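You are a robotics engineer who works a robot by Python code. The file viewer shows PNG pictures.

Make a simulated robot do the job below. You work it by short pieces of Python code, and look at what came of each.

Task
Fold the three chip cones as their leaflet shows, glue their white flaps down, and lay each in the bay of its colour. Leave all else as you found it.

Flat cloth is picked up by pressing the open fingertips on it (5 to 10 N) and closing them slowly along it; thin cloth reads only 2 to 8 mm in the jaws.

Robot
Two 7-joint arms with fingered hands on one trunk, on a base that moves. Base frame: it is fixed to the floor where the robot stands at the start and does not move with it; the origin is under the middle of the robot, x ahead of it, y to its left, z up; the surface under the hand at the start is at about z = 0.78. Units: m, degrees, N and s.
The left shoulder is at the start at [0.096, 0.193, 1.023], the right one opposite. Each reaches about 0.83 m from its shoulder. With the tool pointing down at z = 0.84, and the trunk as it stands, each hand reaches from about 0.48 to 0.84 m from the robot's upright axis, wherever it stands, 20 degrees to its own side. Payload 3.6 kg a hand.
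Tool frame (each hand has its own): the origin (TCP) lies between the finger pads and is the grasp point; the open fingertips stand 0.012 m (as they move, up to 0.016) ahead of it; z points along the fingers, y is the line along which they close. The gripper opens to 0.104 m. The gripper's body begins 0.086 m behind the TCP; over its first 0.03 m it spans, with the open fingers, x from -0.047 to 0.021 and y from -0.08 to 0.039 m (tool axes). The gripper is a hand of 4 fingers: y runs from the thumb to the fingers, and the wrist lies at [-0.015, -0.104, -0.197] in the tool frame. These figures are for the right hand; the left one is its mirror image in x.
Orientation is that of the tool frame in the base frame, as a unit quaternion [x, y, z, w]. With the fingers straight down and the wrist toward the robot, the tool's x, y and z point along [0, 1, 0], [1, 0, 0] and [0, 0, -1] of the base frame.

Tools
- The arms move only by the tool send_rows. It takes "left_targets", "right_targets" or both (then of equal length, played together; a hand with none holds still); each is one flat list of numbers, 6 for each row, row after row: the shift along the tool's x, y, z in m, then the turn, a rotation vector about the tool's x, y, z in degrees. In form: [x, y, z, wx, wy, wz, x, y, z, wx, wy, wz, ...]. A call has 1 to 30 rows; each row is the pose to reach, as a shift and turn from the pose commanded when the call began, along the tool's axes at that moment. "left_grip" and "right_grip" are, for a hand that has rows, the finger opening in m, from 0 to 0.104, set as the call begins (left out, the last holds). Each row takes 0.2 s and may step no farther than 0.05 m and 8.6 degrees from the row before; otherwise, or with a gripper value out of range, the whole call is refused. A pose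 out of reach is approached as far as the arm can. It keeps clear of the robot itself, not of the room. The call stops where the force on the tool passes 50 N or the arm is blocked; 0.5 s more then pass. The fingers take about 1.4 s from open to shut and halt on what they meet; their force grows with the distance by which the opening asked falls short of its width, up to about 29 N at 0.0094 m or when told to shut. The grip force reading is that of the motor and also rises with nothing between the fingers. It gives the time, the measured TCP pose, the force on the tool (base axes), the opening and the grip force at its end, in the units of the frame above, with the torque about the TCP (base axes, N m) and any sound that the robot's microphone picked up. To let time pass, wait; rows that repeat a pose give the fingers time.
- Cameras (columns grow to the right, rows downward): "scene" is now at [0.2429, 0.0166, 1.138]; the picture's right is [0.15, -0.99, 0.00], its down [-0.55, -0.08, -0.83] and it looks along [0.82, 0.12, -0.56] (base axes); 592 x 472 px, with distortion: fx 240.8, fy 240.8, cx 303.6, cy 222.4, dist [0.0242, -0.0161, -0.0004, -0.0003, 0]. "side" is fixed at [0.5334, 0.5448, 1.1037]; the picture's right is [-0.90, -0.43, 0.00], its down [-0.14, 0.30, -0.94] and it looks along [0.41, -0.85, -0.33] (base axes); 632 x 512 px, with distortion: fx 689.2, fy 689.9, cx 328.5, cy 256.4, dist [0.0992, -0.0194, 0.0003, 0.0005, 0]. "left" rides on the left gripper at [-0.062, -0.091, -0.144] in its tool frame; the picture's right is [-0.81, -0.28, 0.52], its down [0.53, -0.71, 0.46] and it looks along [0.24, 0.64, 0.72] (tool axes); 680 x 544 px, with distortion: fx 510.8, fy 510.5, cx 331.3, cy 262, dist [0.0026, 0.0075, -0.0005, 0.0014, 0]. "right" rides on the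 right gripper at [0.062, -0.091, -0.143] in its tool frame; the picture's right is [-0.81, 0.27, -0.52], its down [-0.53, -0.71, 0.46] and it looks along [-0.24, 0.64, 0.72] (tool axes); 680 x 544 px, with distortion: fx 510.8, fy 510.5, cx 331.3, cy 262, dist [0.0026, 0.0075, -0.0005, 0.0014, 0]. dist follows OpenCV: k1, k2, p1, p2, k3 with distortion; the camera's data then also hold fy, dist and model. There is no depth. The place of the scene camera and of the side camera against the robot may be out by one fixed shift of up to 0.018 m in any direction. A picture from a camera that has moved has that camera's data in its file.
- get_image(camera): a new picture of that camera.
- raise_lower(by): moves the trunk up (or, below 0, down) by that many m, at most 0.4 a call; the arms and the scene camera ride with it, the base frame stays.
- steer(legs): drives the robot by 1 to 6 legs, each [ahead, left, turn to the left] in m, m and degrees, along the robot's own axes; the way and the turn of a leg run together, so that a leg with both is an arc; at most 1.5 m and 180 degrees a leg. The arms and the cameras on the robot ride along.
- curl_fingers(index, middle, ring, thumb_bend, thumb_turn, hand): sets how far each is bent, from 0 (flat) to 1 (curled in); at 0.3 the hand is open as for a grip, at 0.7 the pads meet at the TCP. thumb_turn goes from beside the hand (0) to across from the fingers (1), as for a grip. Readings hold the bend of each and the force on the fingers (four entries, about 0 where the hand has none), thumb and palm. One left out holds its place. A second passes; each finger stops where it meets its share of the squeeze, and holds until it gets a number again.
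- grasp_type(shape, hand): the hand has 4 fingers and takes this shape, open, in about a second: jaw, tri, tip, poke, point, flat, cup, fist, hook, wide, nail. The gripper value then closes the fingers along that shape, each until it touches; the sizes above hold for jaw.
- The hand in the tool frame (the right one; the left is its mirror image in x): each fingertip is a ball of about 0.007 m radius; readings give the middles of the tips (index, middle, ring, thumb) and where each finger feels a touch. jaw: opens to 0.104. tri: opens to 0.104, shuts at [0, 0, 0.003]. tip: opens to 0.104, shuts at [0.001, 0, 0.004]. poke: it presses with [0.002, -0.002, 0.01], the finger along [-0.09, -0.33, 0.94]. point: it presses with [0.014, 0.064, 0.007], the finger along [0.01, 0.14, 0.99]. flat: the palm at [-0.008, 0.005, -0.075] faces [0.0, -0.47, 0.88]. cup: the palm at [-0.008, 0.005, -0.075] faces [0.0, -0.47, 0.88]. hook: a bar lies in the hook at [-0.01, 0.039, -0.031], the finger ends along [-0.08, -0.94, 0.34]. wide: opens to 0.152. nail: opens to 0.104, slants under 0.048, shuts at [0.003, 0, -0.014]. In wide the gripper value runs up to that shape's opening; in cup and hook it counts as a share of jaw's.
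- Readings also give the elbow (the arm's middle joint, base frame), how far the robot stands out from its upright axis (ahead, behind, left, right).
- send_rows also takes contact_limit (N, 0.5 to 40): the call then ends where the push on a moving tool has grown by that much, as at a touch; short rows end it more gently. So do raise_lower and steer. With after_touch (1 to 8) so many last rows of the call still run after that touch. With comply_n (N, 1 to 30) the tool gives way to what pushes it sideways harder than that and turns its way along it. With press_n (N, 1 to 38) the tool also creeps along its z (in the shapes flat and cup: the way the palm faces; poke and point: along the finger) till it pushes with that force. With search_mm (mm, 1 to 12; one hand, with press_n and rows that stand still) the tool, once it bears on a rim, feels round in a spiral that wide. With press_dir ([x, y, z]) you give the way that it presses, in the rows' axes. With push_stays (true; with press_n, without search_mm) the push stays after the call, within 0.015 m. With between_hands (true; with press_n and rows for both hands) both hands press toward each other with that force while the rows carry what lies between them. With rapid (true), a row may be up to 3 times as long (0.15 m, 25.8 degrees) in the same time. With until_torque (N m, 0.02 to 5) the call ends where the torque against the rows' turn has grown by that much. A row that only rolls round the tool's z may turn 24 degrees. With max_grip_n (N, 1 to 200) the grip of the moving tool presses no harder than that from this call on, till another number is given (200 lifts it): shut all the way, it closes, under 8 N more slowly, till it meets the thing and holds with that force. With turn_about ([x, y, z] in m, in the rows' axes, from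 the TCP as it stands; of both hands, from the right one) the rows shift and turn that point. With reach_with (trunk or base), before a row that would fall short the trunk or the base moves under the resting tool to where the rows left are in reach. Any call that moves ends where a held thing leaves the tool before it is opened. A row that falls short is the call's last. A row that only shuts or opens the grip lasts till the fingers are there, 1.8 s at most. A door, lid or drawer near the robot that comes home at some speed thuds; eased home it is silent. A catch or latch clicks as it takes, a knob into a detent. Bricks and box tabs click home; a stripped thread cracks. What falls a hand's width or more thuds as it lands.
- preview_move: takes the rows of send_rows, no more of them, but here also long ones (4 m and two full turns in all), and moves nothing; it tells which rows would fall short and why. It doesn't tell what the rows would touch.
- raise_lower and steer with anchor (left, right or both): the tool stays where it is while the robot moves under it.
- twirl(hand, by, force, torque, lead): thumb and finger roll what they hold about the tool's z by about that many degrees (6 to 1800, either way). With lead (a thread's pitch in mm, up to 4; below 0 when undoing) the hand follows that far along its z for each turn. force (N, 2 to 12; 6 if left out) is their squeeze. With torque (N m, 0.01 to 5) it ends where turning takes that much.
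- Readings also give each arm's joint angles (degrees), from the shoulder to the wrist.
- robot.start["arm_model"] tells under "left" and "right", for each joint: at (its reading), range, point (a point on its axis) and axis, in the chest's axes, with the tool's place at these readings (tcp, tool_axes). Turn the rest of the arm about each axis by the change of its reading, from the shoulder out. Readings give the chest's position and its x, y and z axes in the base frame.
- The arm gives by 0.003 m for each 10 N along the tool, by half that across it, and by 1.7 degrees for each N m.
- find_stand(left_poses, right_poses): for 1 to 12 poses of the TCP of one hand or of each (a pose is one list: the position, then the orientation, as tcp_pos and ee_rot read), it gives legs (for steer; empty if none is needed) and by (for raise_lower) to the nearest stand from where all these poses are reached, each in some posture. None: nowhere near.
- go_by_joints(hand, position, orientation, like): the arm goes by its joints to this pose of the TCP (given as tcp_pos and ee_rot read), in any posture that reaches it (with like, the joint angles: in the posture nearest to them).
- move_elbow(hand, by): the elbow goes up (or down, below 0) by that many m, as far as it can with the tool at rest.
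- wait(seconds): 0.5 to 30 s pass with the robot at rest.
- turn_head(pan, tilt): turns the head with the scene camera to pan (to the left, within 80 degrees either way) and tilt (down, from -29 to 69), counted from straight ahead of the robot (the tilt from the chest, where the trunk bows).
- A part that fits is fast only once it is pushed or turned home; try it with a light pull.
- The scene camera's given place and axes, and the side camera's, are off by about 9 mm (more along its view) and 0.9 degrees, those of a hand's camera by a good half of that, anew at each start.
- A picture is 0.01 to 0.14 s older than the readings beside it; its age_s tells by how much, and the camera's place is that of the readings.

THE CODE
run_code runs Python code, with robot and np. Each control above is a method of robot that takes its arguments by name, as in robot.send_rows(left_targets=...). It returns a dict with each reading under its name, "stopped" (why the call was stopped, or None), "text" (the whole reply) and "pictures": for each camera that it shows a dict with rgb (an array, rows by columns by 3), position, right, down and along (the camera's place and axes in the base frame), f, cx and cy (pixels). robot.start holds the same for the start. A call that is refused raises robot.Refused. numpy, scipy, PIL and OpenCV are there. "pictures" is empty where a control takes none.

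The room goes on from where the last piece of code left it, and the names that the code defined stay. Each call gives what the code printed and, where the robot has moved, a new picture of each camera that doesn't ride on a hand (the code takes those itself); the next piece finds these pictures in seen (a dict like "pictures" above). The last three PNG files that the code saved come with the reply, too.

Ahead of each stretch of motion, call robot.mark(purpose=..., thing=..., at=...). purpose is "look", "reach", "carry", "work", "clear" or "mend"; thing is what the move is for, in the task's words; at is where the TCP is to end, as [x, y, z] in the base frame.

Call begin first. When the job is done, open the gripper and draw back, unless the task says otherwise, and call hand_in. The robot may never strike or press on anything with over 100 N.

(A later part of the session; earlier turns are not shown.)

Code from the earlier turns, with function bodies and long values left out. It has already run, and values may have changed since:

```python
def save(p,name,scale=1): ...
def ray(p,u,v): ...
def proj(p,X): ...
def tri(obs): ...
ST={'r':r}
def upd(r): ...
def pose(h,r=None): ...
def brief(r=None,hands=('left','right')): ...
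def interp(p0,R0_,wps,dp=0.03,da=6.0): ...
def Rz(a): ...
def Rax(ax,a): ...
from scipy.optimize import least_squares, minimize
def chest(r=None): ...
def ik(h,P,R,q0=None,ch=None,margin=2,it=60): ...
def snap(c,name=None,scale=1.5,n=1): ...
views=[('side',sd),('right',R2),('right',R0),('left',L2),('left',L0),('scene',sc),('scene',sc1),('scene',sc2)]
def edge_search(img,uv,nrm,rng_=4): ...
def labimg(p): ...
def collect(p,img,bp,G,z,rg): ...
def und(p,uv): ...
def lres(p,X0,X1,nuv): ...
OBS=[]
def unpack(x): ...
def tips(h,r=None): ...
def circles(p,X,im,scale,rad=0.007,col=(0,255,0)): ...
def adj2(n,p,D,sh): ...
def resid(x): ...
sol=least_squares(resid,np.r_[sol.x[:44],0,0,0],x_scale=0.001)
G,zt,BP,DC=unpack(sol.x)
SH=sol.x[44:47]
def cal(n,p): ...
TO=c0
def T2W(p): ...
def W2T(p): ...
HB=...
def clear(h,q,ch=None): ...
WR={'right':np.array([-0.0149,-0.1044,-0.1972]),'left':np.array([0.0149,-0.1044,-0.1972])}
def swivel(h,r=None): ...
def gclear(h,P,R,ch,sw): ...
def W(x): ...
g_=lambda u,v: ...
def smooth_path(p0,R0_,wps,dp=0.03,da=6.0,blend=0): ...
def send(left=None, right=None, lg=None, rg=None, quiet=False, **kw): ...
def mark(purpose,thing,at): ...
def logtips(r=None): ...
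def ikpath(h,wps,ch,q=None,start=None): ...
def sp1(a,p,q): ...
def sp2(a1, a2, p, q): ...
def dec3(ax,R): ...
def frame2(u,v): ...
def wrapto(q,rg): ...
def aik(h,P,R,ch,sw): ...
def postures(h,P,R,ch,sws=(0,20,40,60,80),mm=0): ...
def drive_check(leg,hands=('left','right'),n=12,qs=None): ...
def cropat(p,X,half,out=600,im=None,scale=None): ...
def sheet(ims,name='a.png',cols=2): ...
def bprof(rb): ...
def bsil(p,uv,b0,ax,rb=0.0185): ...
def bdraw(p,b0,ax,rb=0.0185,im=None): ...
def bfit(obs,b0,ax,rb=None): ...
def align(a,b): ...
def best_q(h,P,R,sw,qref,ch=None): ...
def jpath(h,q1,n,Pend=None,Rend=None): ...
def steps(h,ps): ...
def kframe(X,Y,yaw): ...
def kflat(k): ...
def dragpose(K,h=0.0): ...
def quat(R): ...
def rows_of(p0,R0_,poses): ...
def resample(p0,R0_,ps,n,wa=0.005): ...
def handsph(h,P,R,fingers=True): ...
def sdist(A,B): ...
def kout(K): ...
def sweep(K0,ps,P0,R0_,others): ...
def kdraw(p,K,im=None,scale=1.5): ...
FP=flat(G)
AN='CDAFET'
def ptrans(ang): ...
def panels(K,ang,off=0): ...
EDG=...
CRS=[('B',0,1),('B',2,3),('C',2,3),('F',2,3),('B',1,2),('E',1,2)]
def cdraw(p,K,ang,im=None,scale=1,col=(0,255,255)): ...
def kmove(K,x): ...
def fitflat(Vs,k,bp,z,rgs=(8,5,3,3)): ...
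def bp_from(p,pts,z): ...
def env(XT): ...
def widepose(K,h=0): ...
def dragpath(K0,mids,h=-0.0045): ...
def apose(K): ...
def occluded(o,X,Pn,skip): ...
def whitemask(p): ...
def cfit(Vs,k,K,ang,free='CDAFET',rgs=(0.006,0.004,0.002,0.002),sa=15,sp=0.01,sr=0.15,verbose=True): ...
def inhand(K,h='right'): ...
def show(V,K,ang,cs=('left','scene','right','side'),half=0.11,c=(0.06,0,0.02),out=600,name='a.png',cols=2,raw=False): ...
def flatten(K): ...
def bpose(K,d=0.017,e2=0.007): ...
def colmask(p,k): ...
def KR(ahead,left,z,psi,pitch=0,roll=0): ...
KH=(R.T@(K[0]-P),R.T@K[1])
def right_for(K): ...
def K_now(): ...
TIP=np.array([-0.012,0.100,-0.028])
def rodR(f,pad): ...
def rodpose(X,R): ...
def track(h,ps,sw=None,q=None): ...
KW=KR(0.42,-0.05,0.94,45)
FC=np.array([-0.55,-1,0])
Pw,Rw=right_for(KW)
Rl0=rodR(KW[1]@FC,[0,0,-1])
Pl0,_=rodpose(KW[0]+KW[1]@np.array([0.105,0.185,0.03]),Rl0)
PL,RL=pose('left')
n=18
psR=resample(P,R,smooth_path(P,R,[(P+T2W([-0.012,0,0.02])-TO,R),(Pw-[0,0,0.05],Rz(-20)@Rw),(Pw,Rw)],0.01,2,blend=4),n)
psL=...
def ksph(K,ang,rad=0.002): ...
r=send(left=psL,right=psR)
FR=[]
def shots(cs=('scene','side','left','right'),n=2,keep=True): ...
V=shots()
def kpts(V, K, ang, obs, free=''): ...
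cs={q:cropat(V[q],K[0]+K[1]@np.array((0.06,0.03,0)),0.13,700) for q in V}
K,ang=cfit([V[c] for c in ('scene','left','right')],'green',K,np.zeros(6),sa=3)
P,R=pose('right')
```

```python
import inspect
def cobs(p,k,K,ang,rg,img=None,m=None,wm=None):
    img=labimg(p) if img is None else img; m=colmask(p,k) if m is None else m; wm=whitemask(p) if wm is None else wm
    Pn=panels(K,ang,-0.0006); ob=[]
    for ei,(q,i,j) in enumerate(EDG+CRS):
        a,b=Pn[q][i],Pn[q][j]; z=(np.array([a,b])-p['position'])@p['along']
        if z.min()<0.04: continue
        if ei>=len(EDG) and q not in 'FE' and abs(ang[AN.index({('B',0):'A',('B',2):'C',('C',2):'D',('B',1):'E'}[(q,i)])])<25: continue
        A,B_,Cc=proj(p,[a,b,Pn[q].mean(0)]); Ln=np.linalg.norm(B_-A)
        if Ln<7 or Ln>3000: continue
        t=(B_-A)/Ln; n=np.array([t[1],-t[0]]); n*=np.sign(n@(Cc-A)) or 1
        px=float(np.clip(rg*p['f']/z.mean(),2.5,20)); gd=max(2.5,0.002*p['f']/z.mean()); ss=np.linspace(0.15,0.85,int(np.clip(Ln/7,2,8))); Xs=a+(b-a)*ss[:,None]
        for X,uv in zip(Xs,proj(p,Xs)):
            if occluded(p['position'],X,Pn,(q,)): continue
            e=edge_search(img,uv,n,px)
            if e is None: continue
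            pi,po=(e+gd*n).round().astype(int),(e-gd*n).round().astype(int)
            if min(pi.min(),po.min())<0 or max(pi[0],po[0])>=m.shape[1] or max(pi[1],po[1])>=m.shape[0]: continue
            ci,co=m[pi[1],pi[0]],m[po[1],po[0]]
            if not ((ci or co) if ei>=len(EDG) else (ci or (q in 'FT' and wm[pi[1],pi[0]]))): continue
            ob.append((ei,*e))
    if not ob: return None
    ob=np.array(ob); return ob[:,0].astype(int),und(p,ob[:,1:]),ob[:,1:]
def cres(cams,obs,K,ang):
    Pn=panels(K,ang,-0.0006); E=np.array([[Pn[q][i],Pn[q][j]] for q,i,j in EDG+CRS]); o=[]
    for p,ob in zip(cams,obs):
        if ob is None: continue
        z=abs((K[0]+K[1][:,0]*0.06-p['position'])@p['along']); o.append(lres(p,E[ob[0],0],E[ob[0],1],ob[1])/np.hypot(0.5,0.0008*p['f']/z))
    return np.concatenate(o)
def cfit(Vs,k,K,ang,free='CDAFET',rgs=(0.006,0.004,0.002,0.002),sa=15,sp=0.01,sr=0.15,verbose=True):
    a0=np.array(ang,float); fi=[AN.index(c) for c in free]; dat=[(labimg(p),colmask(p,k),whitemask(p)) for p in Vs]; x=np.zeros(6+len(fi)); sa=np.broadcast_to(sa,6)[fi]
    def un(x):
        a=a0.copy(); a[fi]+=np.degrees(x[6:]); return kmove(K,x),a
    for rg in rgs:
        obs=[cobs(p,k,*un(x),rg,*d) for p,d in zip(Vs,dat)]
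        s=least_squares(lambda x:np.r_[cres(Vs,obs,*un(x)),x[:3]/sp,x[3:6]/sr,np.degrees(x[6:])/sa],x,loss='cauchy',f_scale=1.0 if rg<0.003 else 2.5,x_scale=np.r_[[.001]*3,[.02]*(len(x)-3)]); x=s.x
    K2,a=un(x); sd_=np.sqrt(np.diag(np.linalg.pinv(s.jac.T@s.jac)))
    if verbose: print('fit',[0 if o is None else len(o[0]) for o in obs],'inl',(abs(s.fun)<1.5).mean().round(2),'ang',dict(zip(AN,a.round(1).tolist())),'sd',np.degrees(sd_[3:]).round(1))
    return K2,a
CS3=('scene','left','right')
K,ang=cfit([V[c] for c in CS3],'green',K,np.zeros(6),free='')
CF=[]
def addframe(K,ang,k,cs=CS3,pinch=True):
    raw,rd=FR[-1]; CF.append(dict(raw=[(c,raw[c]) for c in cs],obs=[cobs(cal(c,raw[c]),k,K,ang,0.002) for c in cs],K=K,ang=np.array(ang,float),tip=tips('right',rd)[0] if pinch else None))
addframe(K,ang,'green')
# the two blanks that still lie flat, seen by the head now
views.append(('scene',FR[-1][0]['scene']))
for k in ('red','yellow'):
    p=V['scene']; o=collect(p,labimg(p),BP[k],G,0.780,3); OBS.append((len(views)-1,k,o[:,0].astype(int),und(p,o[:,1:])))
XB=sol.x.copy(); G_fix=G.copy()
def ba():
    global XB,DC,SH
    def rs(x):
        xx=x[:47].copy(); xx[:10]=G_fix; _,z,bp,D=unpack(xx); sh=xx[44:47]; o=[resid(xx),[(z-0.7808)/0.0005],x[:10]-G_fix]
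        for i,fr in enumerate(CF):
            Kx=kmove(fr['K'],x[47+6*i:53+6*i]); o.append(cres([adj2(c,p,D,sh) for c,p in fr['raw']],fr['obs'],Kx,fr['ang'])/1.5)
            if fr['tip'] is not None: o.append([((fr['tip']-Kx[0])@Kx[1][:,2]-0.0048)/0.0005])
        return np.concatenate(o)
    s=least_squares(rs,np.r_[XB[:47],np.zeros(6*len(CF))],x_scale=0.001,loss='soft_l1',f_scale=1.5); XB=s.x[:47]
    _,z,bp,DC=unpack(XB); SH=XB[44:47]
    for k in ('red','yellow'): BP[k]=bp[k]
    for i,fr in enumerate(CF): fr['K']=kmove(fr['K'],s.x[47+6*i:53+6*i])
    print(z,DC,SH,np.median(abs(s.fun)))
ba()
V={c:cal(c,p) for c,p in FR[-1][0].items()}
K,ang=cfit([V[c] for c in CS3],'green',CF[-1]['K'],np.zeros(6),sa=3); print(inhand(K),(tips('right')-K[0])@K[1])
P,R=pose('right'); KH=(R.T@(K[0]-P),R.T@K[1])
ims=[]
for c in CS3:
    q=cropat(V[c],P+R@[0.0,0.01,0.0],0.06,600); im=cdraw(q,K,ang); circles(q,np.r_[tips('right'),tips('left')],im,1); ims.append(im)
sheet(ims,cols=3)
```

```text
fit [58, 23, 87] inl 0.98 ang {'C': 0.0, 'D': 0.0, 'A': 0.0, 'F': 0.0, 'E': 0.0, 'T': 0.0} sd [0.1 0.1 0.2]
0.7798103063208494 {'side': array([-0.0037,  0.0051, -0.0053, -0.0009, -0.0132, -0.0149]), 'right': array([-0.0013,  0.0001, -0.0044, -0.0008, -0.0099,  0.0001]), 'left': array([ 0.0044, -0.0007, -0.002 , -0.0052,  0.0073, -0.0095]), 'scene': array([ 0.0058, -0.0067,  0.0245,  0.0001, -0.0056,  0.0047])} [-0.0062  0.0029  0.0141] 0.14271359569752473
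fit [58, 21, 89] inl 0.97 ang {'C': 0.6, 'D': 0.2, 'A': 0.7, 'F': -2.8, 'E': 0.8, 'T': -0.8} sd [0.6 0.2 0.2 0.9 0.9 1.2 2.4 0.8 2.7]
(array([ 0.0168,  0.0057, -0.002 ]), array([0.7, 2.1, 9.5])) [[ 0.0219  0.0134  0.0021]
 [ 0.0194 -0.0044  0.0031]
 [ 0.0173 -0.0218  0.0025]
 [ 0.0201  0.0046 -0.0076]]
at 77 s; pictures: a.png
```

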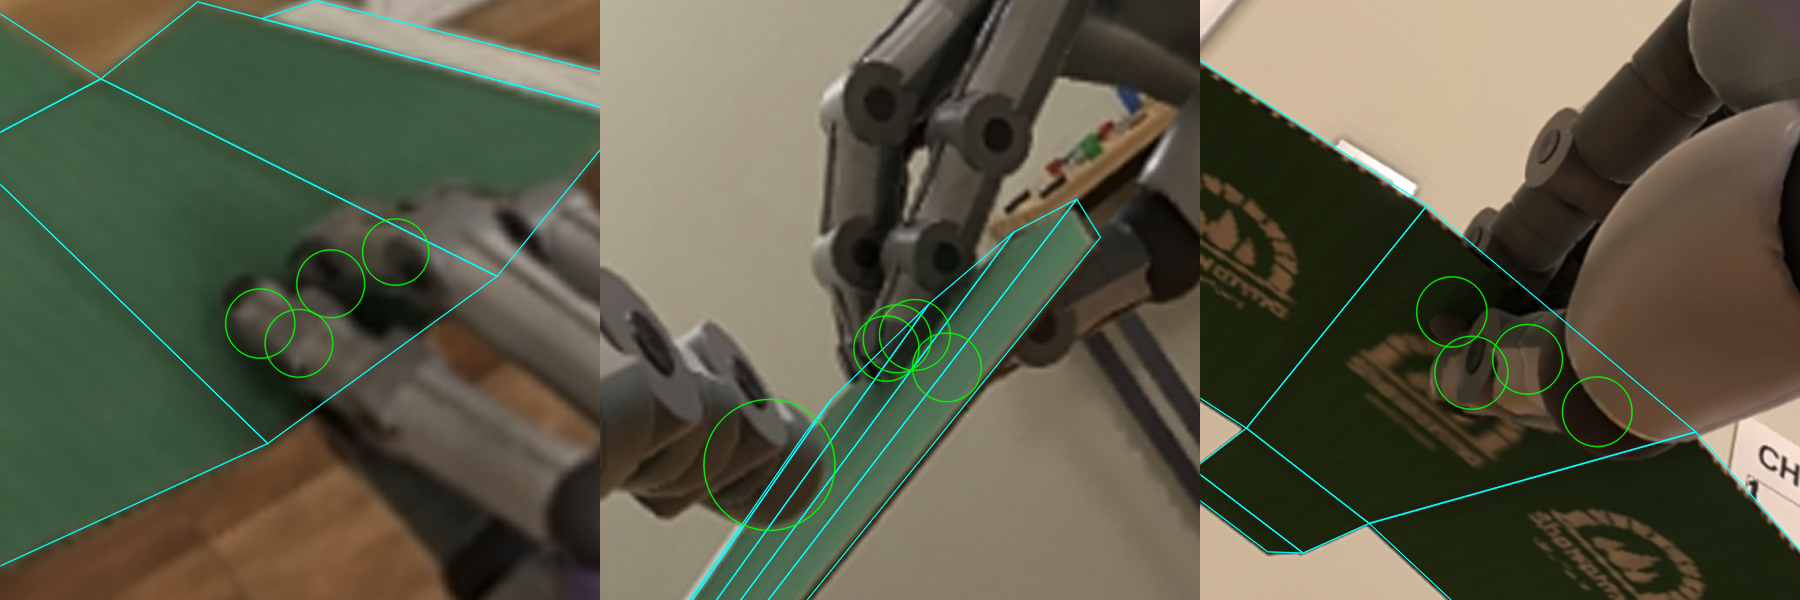

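```python
CF[-1]['tip']=None
P,R=pose('right'); cl,cr=[cropat(V[c],P+R@[-0.005,0.015,-0.02],0.055,700) for c in ('left','right')]
for nm,ob in dict(iPIP=[(cl,432,250),(cr,305,218)],iDIP=[(cl,362,412),(cr,217,328)],tIP=[(cl,480,515),(cr,215,468)]).items():
    X,e=tri(ob); print(nm,(X-P)@R,e,(X-K[0])@K[1])
for nm,uv,x in [('mPIP',(279,213),-0.003),('mDIP',(258,406),-0.003)]:
    o,d=ray(cl,*uv); o,d=(o-P)@R,d@R; print(nm,o+d*(x-o[0])/d[0])
MCP=np.array([[0.013,0.030,-0.083],[-0.011,0.040,-0.088],[-0.035,0.028,-0.082]]); LK=np.array([[0.050,0.026,0.017],[0.055,0.029,0.018],[0.050,0.026,0.016]])
def chain(i,tip):
    # right-hand tool frame; the two outer joints bend together
    d=tip-MCP[i]; L=np.linalg.norm(d); a,b,c=LK[i]; th=np.radians(np.arange(0,110,0.5)); z=a+b*np.exp(1j*th)+c*np.exp(1.75j*th); k=np.argmin(abs(abs(z)-L))
    u=d/L; v=np.cross([1,0,0],u); v/=np.linalg.norm(v); rot=L/z[k]
    return [MCP[i]+u*w.real+v*w.imag for w in (0j,a*rot,(a+b*np.exp(1j*th[k]))*rot,z[k]*rot)]
def fsph(h,tp=None):
    tp=np.array(ST['r'][h+'_fingertips'] if tp is None else tp,float).copy()
    if h=='left': tp[:,0]*=-1
    S=[];tag=[]
    for i in range(3):
        c=chain(i,tp[i])
        for (a,b),n,r0,r1 in zip(zip(c,c[1:]),(5,3,2),(0.010,0.0088,0.008),(0.0088,0.008,0.007)):
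            for t in np.linspace(0,1,n+1)[1:]: S.append([*(a+(b-a)*t),r0+(r1-r0)*t]);tag.append(i)
    a=np.array([0.002,-0.048,-0.10]); d=tp[3]-a; bow=np.array([0,-1,0.])*min(0.018,0.7*np.sqrt(max(0,0.112**2-d@d))/2)
    for t,rr in zip(np.linspace(0.15,1,9),(0.016,0.017,0.016,0.013,0.011,0.009,0.0095,0.009,0.008)): S.append([*(a+d*t+bow*4*t*(1-t)),rr]);tag.append(3)
    for b in np.r_[HB[[0,1,5,6,7]],[[*WR['right'],0.055]],[[x,y,z,0.016] for x in (0.008,-0.012,-0.032) for y,z in ((0.025,-0.09),(0.0,-0.105))]]: S.append(list(b));tag.append(4)
    S=np.array(S)
    if h=='left': S[:,0]*=-1
    return S,np.array(tag)
def place(S,P,R): return np.c_[P+S[:,:3]@R.T,S[:,3]]
ims=[]
for c in CS3:
  for h in ('right','left'):
    P,R=pose(h); S,tag=fsph(h); q=cropat(V[c],P+R@[0.0,0.025,-0.045],0.075,500); im=q['rgb'].copy()
    for s in place(S[tag<4],P,R): circles(q,s[:3],im,1,s[3])
    ims.append(im)
sheet(ims[0::2]+ims[1::2],cols=3)
```

```text
iPIP [ 0.0151  0.0193 -0.0334] [np.float64(0.0007), np.float64(0.0007)] [-0.0171  0.024   0.0133]
iDIP [ 0.0131  0.0123 -0.0085] [np.float64(0.001), np.float64(0.001)] [0.008  0.0207 0.0076]
tIP [ 0.0077 -0.013  -0.0124] [np.float64(0.0013), np.float64(0.0013)] [ 0.0049  0.0112 -0.0166]
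mPIP [-0.003   0.0367 -0.0265]
mDIP [-0.003   0.021  -0.0023]
at 77 s; pictures: a.png
```

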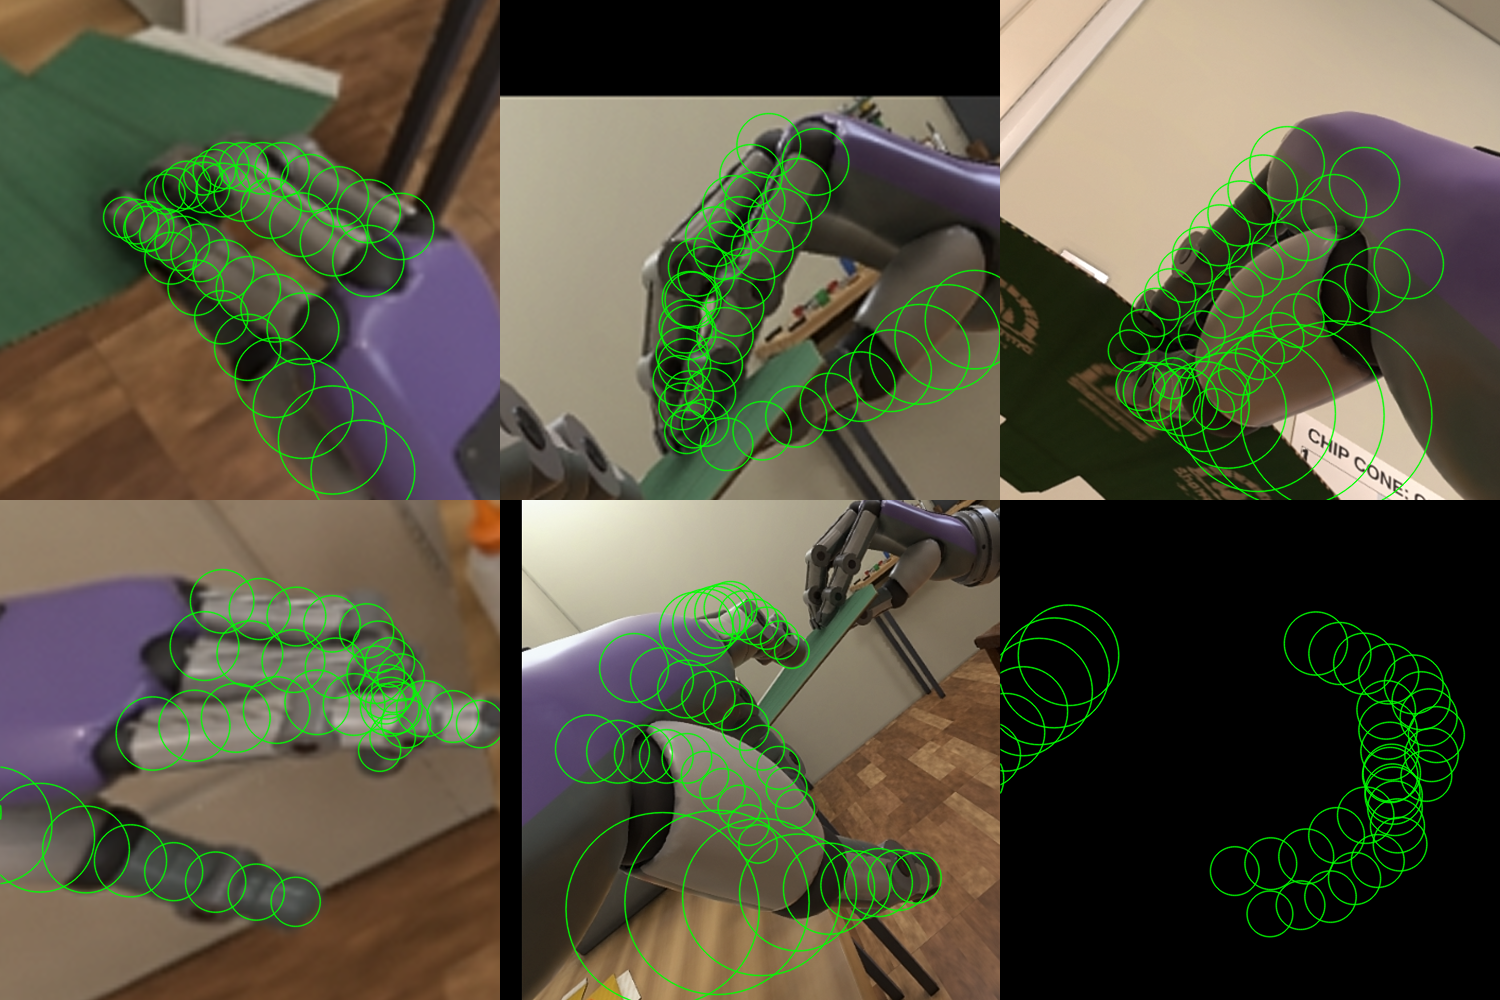

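```python
TIP=np.array([-0.0112,0.0908,-0.0205])
def onpanel(K,ang,q,pt,gap=0.0):
    # place of the fingertip's middle against the outer face of panel q at the flat point pt
    Rk,tk=ptrans(ang)[q]; return K[0]+K[1]@(Rk@np.array([pt[0],pt[1],-(0.0085+gap)])+tk)
def pdist(S,K,ang):
    # least distance of spheres to each panel
    o={}
    for k,(Rk,tk) in ptrans(ang).items():
        X=((S[:,:3]-K[0])@K[1]-tk)@Rk; Q=FP[k]; d2=np.full(len(X),9.); ins=np.ones(len(X),bool)
        for i in range(4):
            a,b=Q[i],Q[(i+1)%4]; t=np.clip((X[:,:2]-a)@(b-a)/((b-a)@(b-a)),0,1); d2=np.minimum(d2,np.linalg.norm(X[:,:2]-a-t[:,None]*(b-a),axis=1))
            ins&=((b-a)[0]*(X[:,1]-a[1])-(b-a)[1]*(X[:,0]-a[0]))>=0
        o[k]=np.hypot(np.where(ins,0,d2),X[:,2]+0.00075)-0.00075-S[:,3]
    return o
def audit(PR,K,ang,SL=None,SR=None):
    S,tag=SL or fsph('left'); S=place(S,*PR); d=pdist(S,K,ang); Sr=SR if SR is not None else place(fsph('right')[0],*right_for(K))
    dm=np.min(list(d.values()),0); tipi=np.where(tag==0)[0][-1]; idx=(tag==0); idx[tipi]=False; oth=tag>0
    nm=min(d,key=lambda k:d[k][oth].min())
    return 'tip %.4f index %.4f rest %.3f(%s) right %.3f env %.3f'%(dm[tipi],dm[idx].min(),dm[oth].min(),nm,sdist(S,Sr),min((v-S[:,3]).min() for v in env(W2T(S[:,:3])).values()))
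PD=np.array([0.062,0.1056])
Rl0=rodR(KW[1]@np.array([-0.5,-1,0.2]),[0,0,-1])
for c in (0,10,20,40,60,85,105,120):
    a=[c,0,0,0,0,0]; PR=rodpose(onpanel(KW,a,'D',PD),Rl0); print(c,audit(PR,KW,a),[x for x in postures('left',*PR,chest(),(60,90)) if x[1][5]<0 and x[1][0]>-20])
print(postures('right',*right_for(KW),chest(),(30,50,70)),swivel('right'))
```

```text
0 tip -0.0000 index -0.0061 rest 0.002(D) right 0.087 env 0.096 [(60, [19, 49, -1, 122, 112, -52, -66], 22), (90, [32, 74, -29, 122, 144, -30, -91], 20)]
10 tip -0.0000 index -0.0075 rest 0.006(D) right 0.087 env 0.100 [(60, [19, 50, 1, 124, 112, -52, -63], 20), (90, [32, 75, -27, 124, 144, -30, -89], 20)]
20 tip -0.0000 index -0.0081 rest 0.010(D) right 0.086 env 0.103 [(60, [20, 51, 1, 125, 112, -52, -61], 19), (90, [33, 76, -26, 125, 144, -30, -86], 19)]
40 tip -0.0000 index -0.0019 rest 0.017(D) right 0.084 env 0.111 [(60, [25, 53, -1, 127, 111, -50, -55], 17), (90, [44, 78, -34, 127, 144, -28, -81], 17)]
60 tip 0.0000 index 0.0019 rest 0.021(D) right 0.079 env 0.116 [(60, [33, 55, -7, 128, 109, -48, -49], 16), (90, [65, 78, -52, 128, 143, -25, -76], 16)]
85 tip -0.0000 index 0.0050 rest 0.021(C) right 0.072 env 0.119 [(60, [45, 55, -17, 127, 105, -45, -42], 17), (90, [88, 74, -72, 127, 140, -21, -70], 17)]
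105 tip 0.0000 index 0.0068 rest 0.008(C) right 0.064 env 0.114 [(60, [53, 53, -26, 124, 102, -42, -39], 20), (90, [96, 69, -81, 124, 138, -18, -66], 20)]
120 tip 0.0000 index 0.0075 rest -0.003(C) right 0.053 env 0.103 [(60, [58, 51, -32, 122, 100, -41, -38], 22), (90, [99, 66, -84, 122, 137, -16, -65], 22)]
[(30, [20, 24, -20, 113, -12, 42, 28], 31), (50, [29, 38, -36, 113, 17, 43, 3], 31), (70, [45, 49, -59, 113, -139, -51, 162], 10), (70, [45, 49, -59, 113, 41, 51, -18], 31)] 60
at 77 s; pictures: none, as the robot has not moved
```

```python
def touchpose(K,ang,q,pt,R,gap=0.0,SL=None):
    # hand pose with orientation R whose index finger just touches panel q near the flat point pt
    S,tag=SL or fsph('left'); g=0
    for _ in range(6):
        PR=rodpose(onpanel(K,ang,q,pt,g),R); g-=pdist(place(S[tag==0],*PR),K,ang)[q].min()
    return rodpose(onpanel(K,ang,q,pt,max(g,0)+gap),R)
Rl0=rodR(KW[1]@np.array([-0.5,-1,0.2]),KW[1]@np.array([-0.4,0.2,-1]))
PR0=touchpose(KW,[0]*6,'D',PD,Rl0,0.012)
PL,RL=pose('left'); n=9
psL=resample(PL,RL,smooth_path(PL,RL,[(PR0[0]+KW[1]@[0.035,0.07,-0.012],Rl0),(PR0[0]+KW[1]@[0.02,0.04,-0.008],Rl0),PR0],0.01,2,blend=3),n)
psR=interp(*pose('right'),[(*right_for(KW),4)]); psR+=psR[-1:]*(n-4)
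for a,b in zip(psL,psR): print(audit(a,(b[0]+b[1]@KH[0],b[1]@KH[1]),[0]*6))
mark('reach','green chip cone',PR0[0])
r=send(left=psL,right=psR,max_grip_n=22); print(r['left_fingertips'],r['left_bend'],r['right_fingertips']); logtips()
def look(k,ang,free='CDAFET',sa=10,rgs=(0.008,0.005,0.002,0.002),K0=None,disp=True,**kw):
    global V,K,KH
    V=shots(CS3); K,a=cfit([V[c] for c in CS3],k,K0 or K_now(),ang,free=free,sa=sa,rgs=rgs); P,R=pose('right'); KH=(R.T@(K[0]-P),R.T@K[1]); print('in hand',inhand(K))
    if disp: show(V,K,a,cs=CS3,cols=3,out=560,**kw)
    return a
ang=look('green',np.zeros(6),sa=3,half=0.13,c=(0.06,0.03,0)); print(audit(pose('left'),K,ang))
```

```text
tip 0.0510 index 0.0571 rest 0.084(D) right 0.180 env 0.102
tip 0.0474 index 0.0528 rest 0.080(D) right 0.177 env 0.100
tip 0.0459 index 0.0501 rest 0.078(D) right 0.175 env 0.098
tip 0.0468 index 0.0498 rest 0.079(D) right 0.173 env 0.087
tip 0.0507 index 0.0523 rest 0.083(D) right 0.172 env 0.078
tip 0.0544 index 0.0545 rest 0.086(D) right 0.169 env 0.073
tip 0.0428 index 0.0387 rest 0.069(D) right 0.146 env 0.076
tip 0.0361 index 0.0240 rest 0.053(D) right 0.121 env 0.076
tip 0.0315 index 0.0119 rest 0.037(D) right 0.095 env 0.074
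t 78.5 stopped: None
  left p [0.6544, 0.2185, 0.8608] q [0.905, -0.302, -0.19, 0.23] F [-0.9, -0.2, 0.0] open 0.0828 gf 0.0 ff [0.0, 0.1, 0.1, 0.1, 0.1, 0.1] J [116.4, 90.8, -118.1, 115.1, 164.9, -46.3, -99.7] elb [0.7562, 0.5891, 1.1138]
  right p [0.4987, 0.01, 0.9374] q [0.496, 0.483, 0.41, 0.594] F [0.3, -0.3, 0.0] open 0.0 gf 22.6 ff [15.5, 2.5, 4.4, 0.1, 22.7, 0.0] J [37.6, 44.5, -48.3, 112.3, 31.5, 46.8, -9.3] elb [0.0247, 0.0617, 0.8936]
  > left hand out of reach, approached as far as the arm can: row 4 (row 4: joint 3, 5 at its end (1 is at the shoulder); short by 0.017 m and 5.0 degrees)
  > left joints allow a turn about the tool's z of: [0.0, -40.0]
  > right joints allow a turn about the tool's z of: [120.0, -110.0]
[[-0.0121, 0.096, -0.0249], [0.0097, -0.0079, -0.0418], [0.024, -0.0135, -0.0414], [-0.0241, 0.002, -0.0027]] [0.0, 0.91, 0.88, 0.83, 0.84] [[0.007, 0.0051, 0.0052], [-0.0113, 0.0029, 0.0029], [-0.0277, -0.0003, -0.0004], [-0.0002, -0.0058, 0.0031]]
fit [62, 3, 96] inl 0.97 ang {'C': 1.2, 'D': -0.4, 'A': -0.7, 'F': -0.7, 'E': -6.4, 'T': 25.4} sd [0.6 0.2 0.1 1.1 1.  1.2 2.3 1.  3.3]
in hand (array([ 0.0175,  0.0051, -0.003 ]), array([-0.3,  2.5,  9.7]))
tip 0.0403 index 0.0458 rest 0.102(D) right 0.170 env 0.098
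at 79 s; pictures: scene, side, a.png
```

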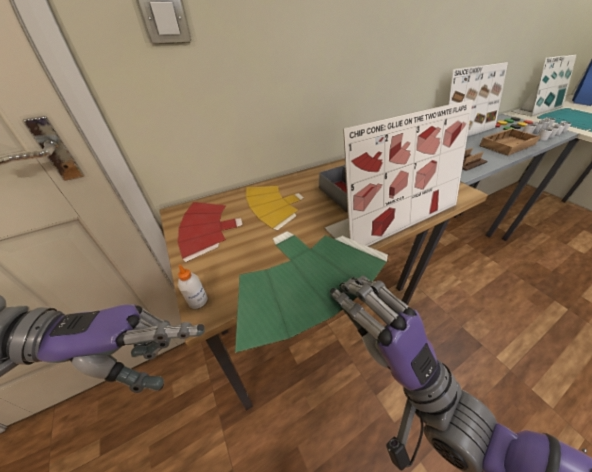

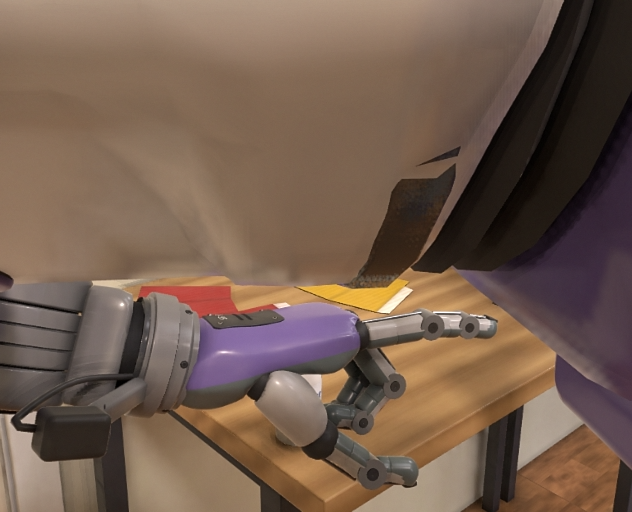

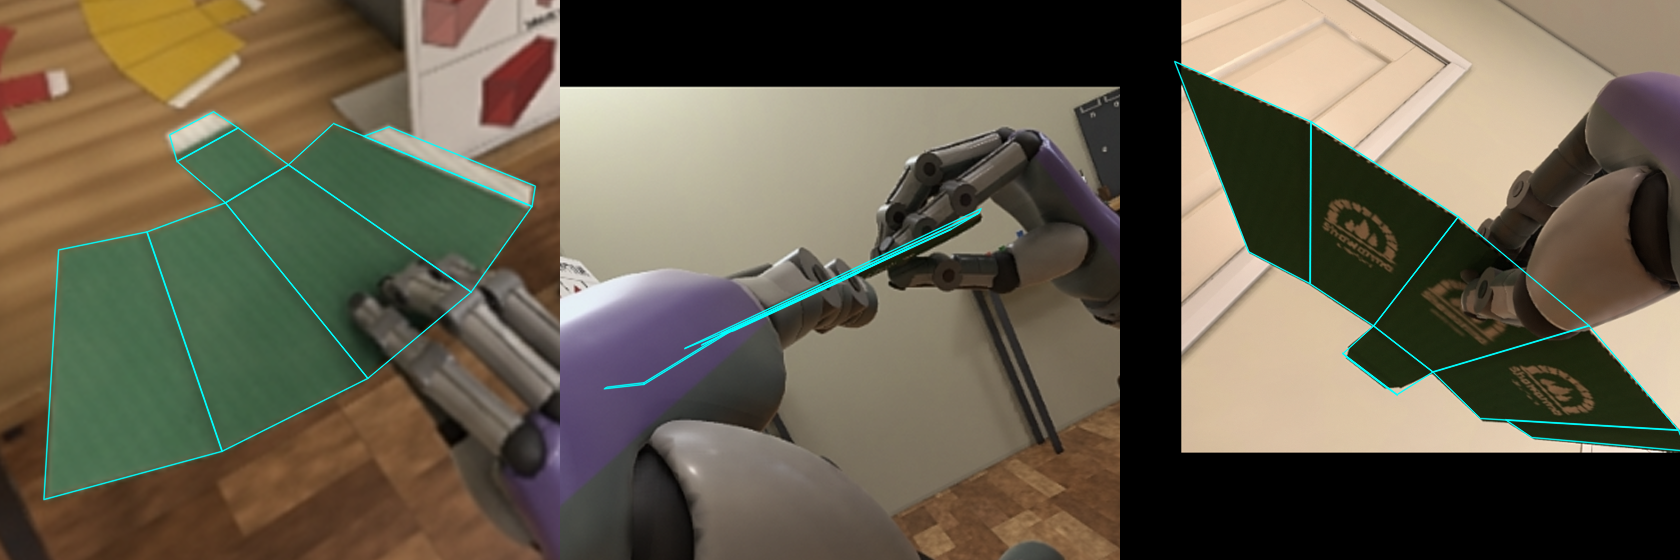

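```python
mark('reach','green chip cone',PR0[0])
r=upd(robot.move_elbow(hand='left',by=-0.2)); print(r['left_joint angles'],swivel('left'),r['left_fingertips'],r['left_bend']); logtips()
TIP=np.array(r['left_fingertips'][0]); print(TIP)
ang=look('green',np.zeros(6),free='',disp=False)
Rl0=rodR(K[1]@np.array([-0.5,-1,0.2]),K[1]@np.array([-0.25,0.2,-1]))
PR0=touchpose(K,[0]*6,'D',PD,Rl0,0.006)
PL,RL=pose('left')
psL=smooth_path(PL,RL,[(PR0[0]+K[1]@[0.02,0.04,-0.012],Rl0),PR0],0.015,4,blend=1)
for a in psL: print(audit(a,K,[0]*6))
arc=[touchpose(K,[c,0,0,0,0,0],'D',PD,Rl0) for c in np.arange(0,86,5)]
print(robot.preview_move(left_targets=rows_of(PL,RL,psL+arc))['text'])
for c,a in list(zip(np.arange(0,86,5),arc))[::4]: print(c,audit(a,K,[c,0,0,0,0,0]))
```

```text
[116.4, 90.8, -118.1, 115.1, 164.9, -46.3, -99.7] 110 [[-0.0121, 0.096, -0.0249], [0.0095, -0.0085, -0.057], [0.0238, -0.0154, -0.0573], [-0.0246, 0.0015, -0.0024]] [0.0, 1.0, 0.97, 0.82, 0.84]
[-0.0121  0.096  -0.0249]
fit [63, 3, 90] inl 0.98 ang {'C': 0.0, 'D': 0.0, 'A': 0.0, 'F': 0.0, 'E': 0.0, 'T': 0.0} sd [0.1 0.1 0.1]
in hand (array([ 0.0175,  0.0053, -0.0033]), array([-0.1,  2.3, 10.2]))
tip 0.0345 index 0.0390 rest 0.105(D) right 0.163 env 0.092
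tip 0.0306 index 0.0338 rest 0.100(D) right 0.156 env 0.088
tip 0.0294 index 0.0306 rest 0.096(D) right 0.149 env 0.083
tip 0.0309 index 0.0301 rest 0.092(D) right 0.143 env 0.076
tip 0.0324 index 0.0287 rest 0.086(D) right 0.136 env 0.074
tip 0.0310 index 0.0232 rest 0.077(D) right 0.126 env 0.076
tip 0.0280 index 0.0174 rest 0.066(D) right 0.114 env 0.079
tip 0.0250 index 0.0115 rest 0.055(D) right 0.103 env 0.079
tip 0.0220 index 0.0057 rest 0.044(D) right 0.091 env 0.077
left hand would fall short: row 1, 2, 3, 4, 5, 6, 7, 8, 9, 10, 11, 12, 13, 14, 15, 16, 17, 18, 19, 20, 21, 22 (row 1: joint 5 at its end (1 is at the shoulder); short by 0.012 m and 2.0 degrees; another posture of the arm reaches the last pose; with reach_with the robot looks for a place from which the rows are in reach)
left fingertips at the last pose, as now bent (base frame): [[0.544, 0.039, 1.019], [0.618, 0.109, 0.975], [0.631, 0.106, 0.966], [0.558, 0.107, 0.95]]
0 tip 0.0160 index -0.0000 rest 0.041(D) right 0.090 env 0.079
20 tip 0.0056 index -0.0000 rest 0.044(D) right 0.088 env 0.089
40 tip 0.0005 index -0.0000 rest 0.048(D) right 0.084 env 0.096
60 tip 0.0000 index 0.0023 rest 0.054(D) right 0.080 env 0.101
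80 tip 0.0000 index 0.0045 rest 0.057(C) right 0.075 env 0.101
at 79 s; pictures: scene, side
```

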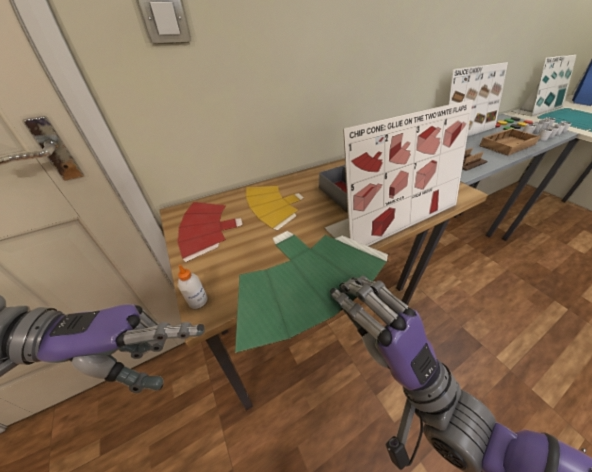

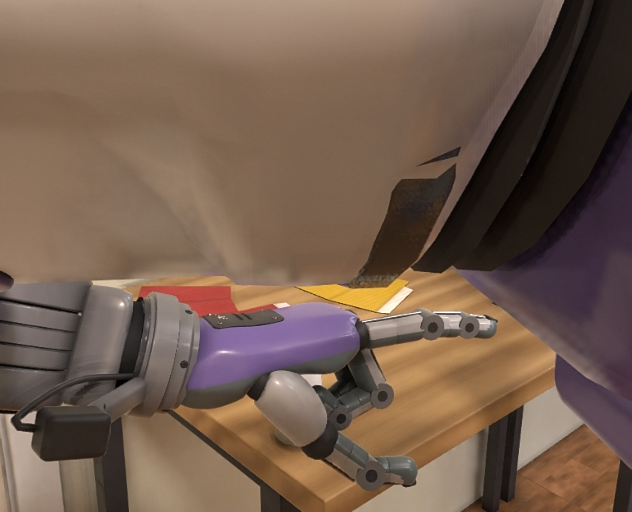

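```python
brief(r,('left',))
PL,RL=pose('left')
tgt=(PR0[0]+K[1]@[0.02,0.05,-0.012],Rl0)
for sw in (50,65,80):
    q1=best_q('left',*tgt,sw,np.array([30,50,0,120,110,-50,-60])); ps,qs=jpath('left',q1,8,*tgt); print(sw,q1.round())
    for a in ps: print('  ',audit(a,K,[0]*6),W2T(a[0]))
```

```text
t 79.3 stopped: None
  left p [0.6546, 0.2184, 0.8608] q [0.906, -0.302, -0.189, 0.23] F [0.4, -0.5, -0.3] open 0.0835 gf 0.1 ff [0.0, 0.1, 0.1, 0.0, 0.0, 0.0] J [116.4, 90.8, -118.1, 115.1, 164.9, -46.3, -99.7] elb [0.7562, 0.5891, 1.1138]
  > left hand out of reach, approached as far as the arm can: row 1
50 [ 17.  38.  11. 110. 113. -78. -60.]
   tip 0.0204 index 0.0258 rest 0.088(D) right 0.153 env 0.100 [-0.0835 -0.0017  0.0854]
   tip -0.0066 index -0.0004 rest 0.055(D) right 0.132 env 0.091 [-0.1029 -0.0255  0.0891]
   tip 0.0153 index 0.0125 rest 0.021(D) right 0.113 env 0.076 [-0.1258 -0.0531  0.0934]
   tip 0.0301 index 0.0167 rest -0.005(D) right 0.097 env 0.059 [-0.1418 -0.0769  0.0982]
   tip 0.0256 index 0.0148 rest -0.007(D) right 0.087 env 0.053 [-0.1414 -0.0881  0.0984]
   tip 0.0014 index 0.0040 rest 0.010(D) right 0.090 env 0.064 [-0.1256 -0.0793  0.0872]
   tip 0.0078 index -0.0020 rest 0.052(D) right 0.112 env 0.080 [-0.1062 -0.0511  0.065 ]
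   tip 0.0377 index 0.0365 rest 0.096(D) right 0.146 env 0.073 [-0.094  -0.0167  0.0423]
65 [ 15.  49.   3. 110. 123. -67. -66.]
   tip 0.0256 index 0.0305 rest 0.094(D) right 0.156 env 0.097 [-0.0803  0.0023  0.0824]
   tip 0.0052 index 0.0082 rest 0.069(D) right 0.138 env 0.096 [-0.0947 -0.0165  0.0825]
   tip -0.0003 index -0.0071 rest 0.041(D) right 0.120 env 0.084 [-0.1127 -0.0394  0.0825]
   tip 0.0073 index 0.0015 rest 0.020(D) right 0.105 env 0.072 [-0.1272 -0.0598  0.0828]
   tip 0.0040 index 0.0004 rest 0.015(D) right 0.097 env 0.068 [-0.1302 -0.0699  0.0808]
   tip 0.0006 index -0.0082 rest 0.031(D) right 0.100 env 0.075 [-0.1207 -0.0639  0.0722]
   tip 0.0164 index 0.0075 rest 0.062(D) right 0.119 env 0.083 [-0.1058 -0.0428  0.0573]
   tip 0.0377 index 0.0365 rest 0.096(D) right 0.146 env 0.073 [-0.094  -0.0167  0.0423]
80 [ 15.  61.  -7. 110. 135. -57. -75.]
   tip 0.0308 index 0.0355 rest 0.100(D) right 0.161 env 0.096 [-0.077   0.0062  0.0802]
   tip 0.0171 index 0.0202 rest 0.083(D) right 0.147 env 0.095 [-0.0863 -0.007   0.0775]
   tip 0.0077 index 0.0048 rest 0.064(D) right 0.131 env 0.090 [-0.0988 -0.024   0.0743]
   tip 0.0081 index -0.0031 rest 0.048(D) right 0.118 env 0.084 [-0.1101 -0.0398  0.071 ]
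   tip 0.0094 index -0.0036 rest 0.044(D) right 0.112 env 0.082 [-0.115  -0.0486  0.0669]
   tip 0.0146 index 0.0039 rest 0.053(D) right 0.114 env 0.083 [-0.1114 -0.0461  0.0603]
   tip 0.0240 index 0.0179 rest 0.074(D) right 0.128 env 0.084 [-0.1026 -0.0332  0.0511]
   tip 0.0377 index 0.0365 rest 0.096(D) right 0.146 env 0.073 [-0.094  -0.0167  0.0423]
at 79 s; pictures: none, as the robot has not moved
```

```python
mark('mend','left elbow posture',PL)
X=PL+RL@TIP; Rn=RL@Rz(-7)
r=send(left=[rodpose(X+K[1]@[0.0,0.005,0],Rn)]); print(swivel('left'))
r=upd(robot.move_elbow(hand='left',by=-0.2)); brief(r,('left',)); print(swivel('left'))
PL,RL=pose('left')
psL=smooth_path(PL,RL,[(PR0[0]+K[1]@[0.02,0.04,-0.012],Rl0),PR0],0.018,5,blend=1)
for a in psL: print(audit(a,K,[0]*6))
print(robot.preview_move(left_targets=rows_of(PL,RL,psL+arc))['text'])
```

```text
t 80.0 stopped: None
  left p [0.6455, 0.2312, 0.8635] q [0.922, -0.248, -0.201, 0.219] F [0.2, 0.0, 0.6] open 0.0836 gf 0.0 ff [0.0, 0.1, 0.1, 0.0, 0.0, 0.1] J [115.4, 95.8, -117.7, 120.2, 162.5, -41.6, -93.8] elb [0.742, 0.6126, 1.1138]
  > left joints allow a turn about the tool's z of: [150.0, -40.0]
110
t 81.3 stopped: None
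  left p [0.6459, 0.2317, 0.8636] q [0.922, -0.249, -0.201, 0.219] F [-0.7, 0.7, -0.8] open 0.0836 gf 0.1 ff [0.1, 0.0, 0.1, 0.1, 0.0, 0.0] J [146.6, 99.8, -144.6, 120.4, 153.2, -44.2, -85.2] elb [0.7316, 0.6227, 1.0882]
  > left hand out of reach, approached as far as the arm can: row 1
103
tip 0.0357 index 0.0401 rest 0.107(D) right 0.165 env 0.102
tip 0.0308 index 0.0333 rest 0.100(D) right 0.155 env 0.094
tip 0.0306 index 0.0304 rest 0.094(D) right 0.146 env 0.084
tip 0.0316 index 0.0279 rest 0.086(D) right 0.136 env 0.077
tip 0.0300 index 0.0211 rest 0.073(D) right 0.123 env 0.079
tip 0.0260 index 0.0137 rest 0.059(D) right 0.107 env 0.080
tip 0.0220 index 0.0057 rest 0.044(D) right 0.092 env 0.077
left hand would fall short: row 2, 3, 4, 5, 6, 7, 8, 9, 10, 11, 12, 13, 14, 15, 16, 17, 18, 19, 20 (row 2: joint 3, 5 at its end (1 is at the shoulder); short by 0.018 m and 2.0 degrees; another posture of the arm reaches the last pose; with reach_with the robot looks for a place from which the rows are in reach)
left fingertips at the last pose, as now bent (base frame): [[0.547, 0.037, 1.018], [0.62, 0.107, 0.974], [0.635, 0.102, 0.972], [0.56, 0.106, 0.949]]
at 81 s; pictures: scene, side
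```

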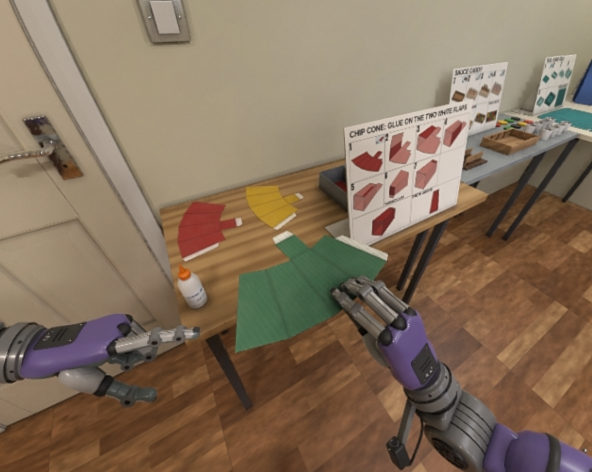

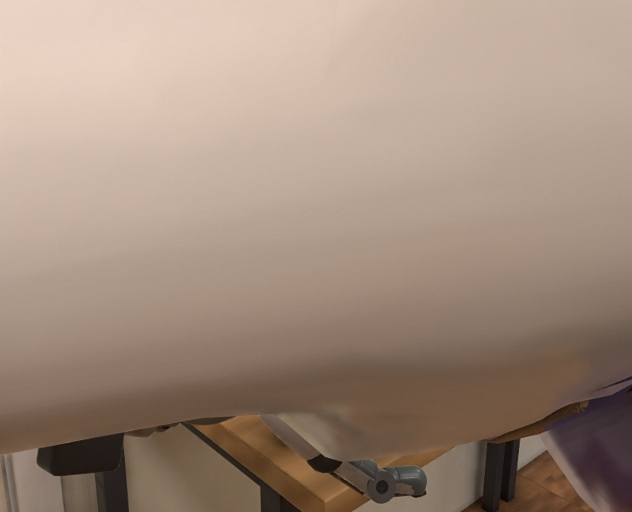

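```python
PL,RL=pose('left'); SL=fsph('left'); res=[]
def mind(PR,K,ang,SL):
    S=place(SL[0],*PR); return min(min(v.min() for v in pdist(S,K,ang).values()),min((v-S[:,3]).min() for v in env(W2T(S[:,:3])).values()))
for d1 in (0.0,0.04,0.08):
  for d2 in (0.05,0.09,0.13):
    for d3 in (-0.06,-0.02,0.03):
      tgt=(PR0[0]+K[1]@[d1,d2,d3],Rl0)
      for sw in (55,70,85):
        q1=best_q('left',*tgt,sw,np.array([30,50,0,120,110,-50,-60]))
        if q1 is None: continue
        ps,qs=jpath('left',q1,12,*tgt); res.append((round(min(mind(a,K,[0]*6,SL) for a in ps),3),d1,d2,d3,sw,q1.round(),round(max(np.linalg.norm(a[0]-PL) for a in ps),3)))
for x in sorted(res,key=lambda x:-x[0])[:10]: print(*x)
```

```text
0.043 0.08 0.13 -0.06 85 [ 12.  60.  -2.  90. 140. -75. -89.] 0.108
0.033 0.0 0.05 -0.06 85 [ 17.  61. -17. 107. 137. -53. -85.] 0.104
0.033 0.04 0.09 -0.06 85 [ 13.  60.  -7.  99. 139. -65. -87.] 0.09
0.03 0.04 0.05 -0.06 85 [ 25.  61. -21.  99. 141. -59. -86.] 0.098
0.03 0.04 0.13 -0.06 85 [  3.  57.   5.  99. 137. -71. -88.] 0.099
0.03 0.08 0.09 -0.02 85 [ 18.  65.  -7.  97. 143. -68. -83.] 0.067
0.029 0.08 0.13 -0.02 85 [  7.  63.   6.  96. 142. -74. -84.] 0.079
0.028 0.08 0.05 -0.02 85 [ 32.  65. -21.  96. 144. -63. -83.] 0.077
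0.027 0.0 0.09 -0.06 85 [  5.  58.  -3. 107. 135. -60. -85.] 0.097
0.026 0.08 0.09 -0.06 85 [ 22.  61. -13.  90. 142. -69. -88.] 0.1
at 81 s; pictures: none, as the robot has not moved
```

```python
tgt=(PR0[0]+K[1]@[0.02,0.07,-0.06],Rl0); q1=best_q('left',*tgt,80,np.array([30,50,0,120,110,-50,-60]))
ps,qs=jpath('left',q1,12,*tgt); print(q1,min(mind(a,K,[0]*6,SL) for a in ps))
mark('mend','left elbow posture',tgt[0])
r=upd(robot.go_by_joints(hand='left',position=W(tgt[0]),orientation=quat(tgt[1]),like=[float(x) for x in q1])); brief(r,('left',)); print(swivel('left'))
ang=look('green',np.zeros(6),free='CD',disp=False)
PL,RL=pose('left')
psL=smooth_path(PL,RL,[PR0],0.018,5)
for a in psL: print(audit(a,K,[0]*6))
print(robot.preview_move(left_targets=rows_of(PL,RL,psL+arc))['text'])
```

```text
[ 13.2283  56.5357  -7.198  103.2134 133.4317 -61.9007 -82.3168] 0.025076315228158275
t 86.0 stopped: None
  left p [0.6274, 0.2188, 0.774] q [0.891, -0.283, -0.252, 0.251] F [0.3, 0.7, -0.9] open 0.0836 gf 0.1 ff [0.1, 0.0, 0.0, 0.0, 0.0, 0.1] J [13.2, 54.0, -5.3, 102.6, 130.6, -64.0, -80.6] elb [0.679, 0.5942, 0.9411]
76
fit [62, 22, 91] inl 0.93 ang {'C': 1.5, 'D': -0.7, 'A': 0.0, 'F': 0.0, 'E': 0.0, 'T': 0.0} sd [0.3 0.1 0.1 0.9 1.1]
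in hand (array([ 0.0177,  0.0054, -0.0025]), array([-0.1,  2.6,  9.8]))
tip 0.0728 index 0.0690 rest 0.120(D) right 0.167 env 0.057
tip 0.0603 index 0.0548 rest 0.105(D) right 0.152 env 0.061
tip 0.0493 index 0.0413 rest 0.089(D) right 0.137 env 0.068
tip 0.0395 index 0.0286 rest 0.074(D) right 0.122 env 0.074
tip 0.0297 index 0.0160 rest 0.058(D) right 0.107 env 0.079
tip 0.0199 index 0.0033 rest 0.043(D) right 0.092 env 0.077
every row is in reach
left fingertips at the last pose, as now bent (base frame): [[0.543, 0.037, 1.018], [0.617, 0.107, 0.975], [0.631, 0.101, 0.972], [0.558, 0.106, 0.949]]
at 86 s; pictures: scene, side
```

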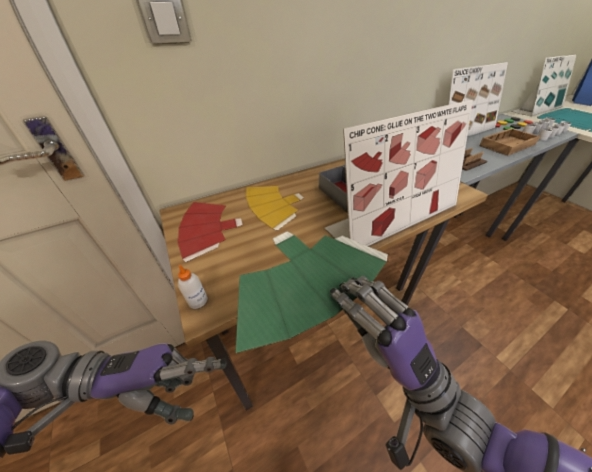

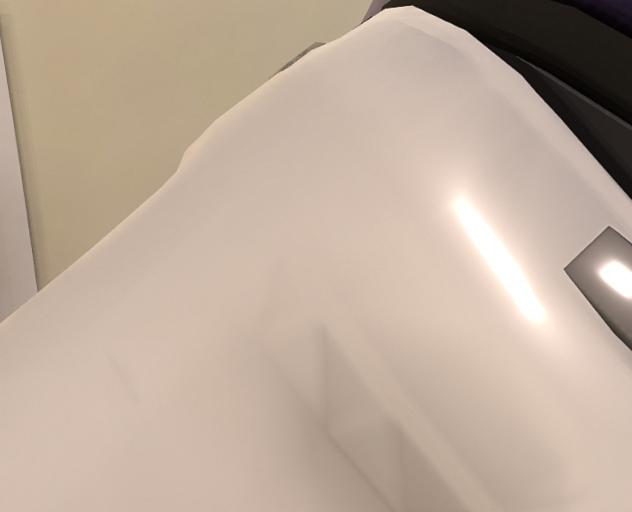

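```python
mark('reach','green chip cone',PR0[0])
r=upd(robot.move_elbow(hand='left',by=-0.08)); print(r['left_joint angles'],swivel('left'))
PL,RL=pose('left'); Kf=K
psL=smooth_path(PL,RL,[touchpose(Kf,[0]*6,'D',PD,Rl0,0.004)],0.02,5)
arc=[touchpose(Kf,[c,0,0,0,0,0],'D',PD,Rl0) for c in np.arange(0,51,7.14)]
mark('work','green chip cone',arc[-1][0])
r=send(left=psL+arc); print(r['right_finger forces'],r['right_fingertips'],r['right_wrist_torque'],swivel('left'))
ang=look('green',[45,0,0,0,0,0],free='CD',rgs=(0.015,0.01,0.005,0.002,0.002),half=0.12,c=(0.06,0.03,0.02))
```

```text
[15.6, 30.3, 14.2, 102.6, 108.3, -86.3, -67.8] 45
t 90.0 stopped: None
  left p [0.5853, 0.1326, 0.9157] q [0.891, -0.284, -0.251, 0.25] F [0.0, 0.4, -1.7] open 0.0829 gf 0.3 ff [0.6, 0.0, 0.1, 0.1, 0.1, 0.0] J [32.6, 33.0, 5.7, 121.8, 103.6, -77.3, -34.8] elb [0.6493, 0.4943, 0.8667]
  > left joints allow a turn about the tool's z of: [170.0, -50.0]
[16.5, 2.5, 3.7, 0.0, 22.4, 0.1] [[0.0068, 0.0048, 0.0054], [-0.0111, 0.0038, 0.0028], [-0.0258, -0.0009, -0.0012], [-0.0002, -0.0058, 0.0031]] [0.04, -0.06, 0.01] 35
fit [54, 21, 78] inl 0.99 ang {'C': 49.9, 'D': 3.3, 'A': 0.0, 'F': 0.0, 'E': 0.0, 'T': 0.0} sd [0.2 0.2 0.2 0.6 0.9]
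in hand (array([ 0.018 ,  0.006 , -0.0011]), array([-0.1,  0.7,  9.7]))
at 90 s; pictures: scene, side, a.png
```

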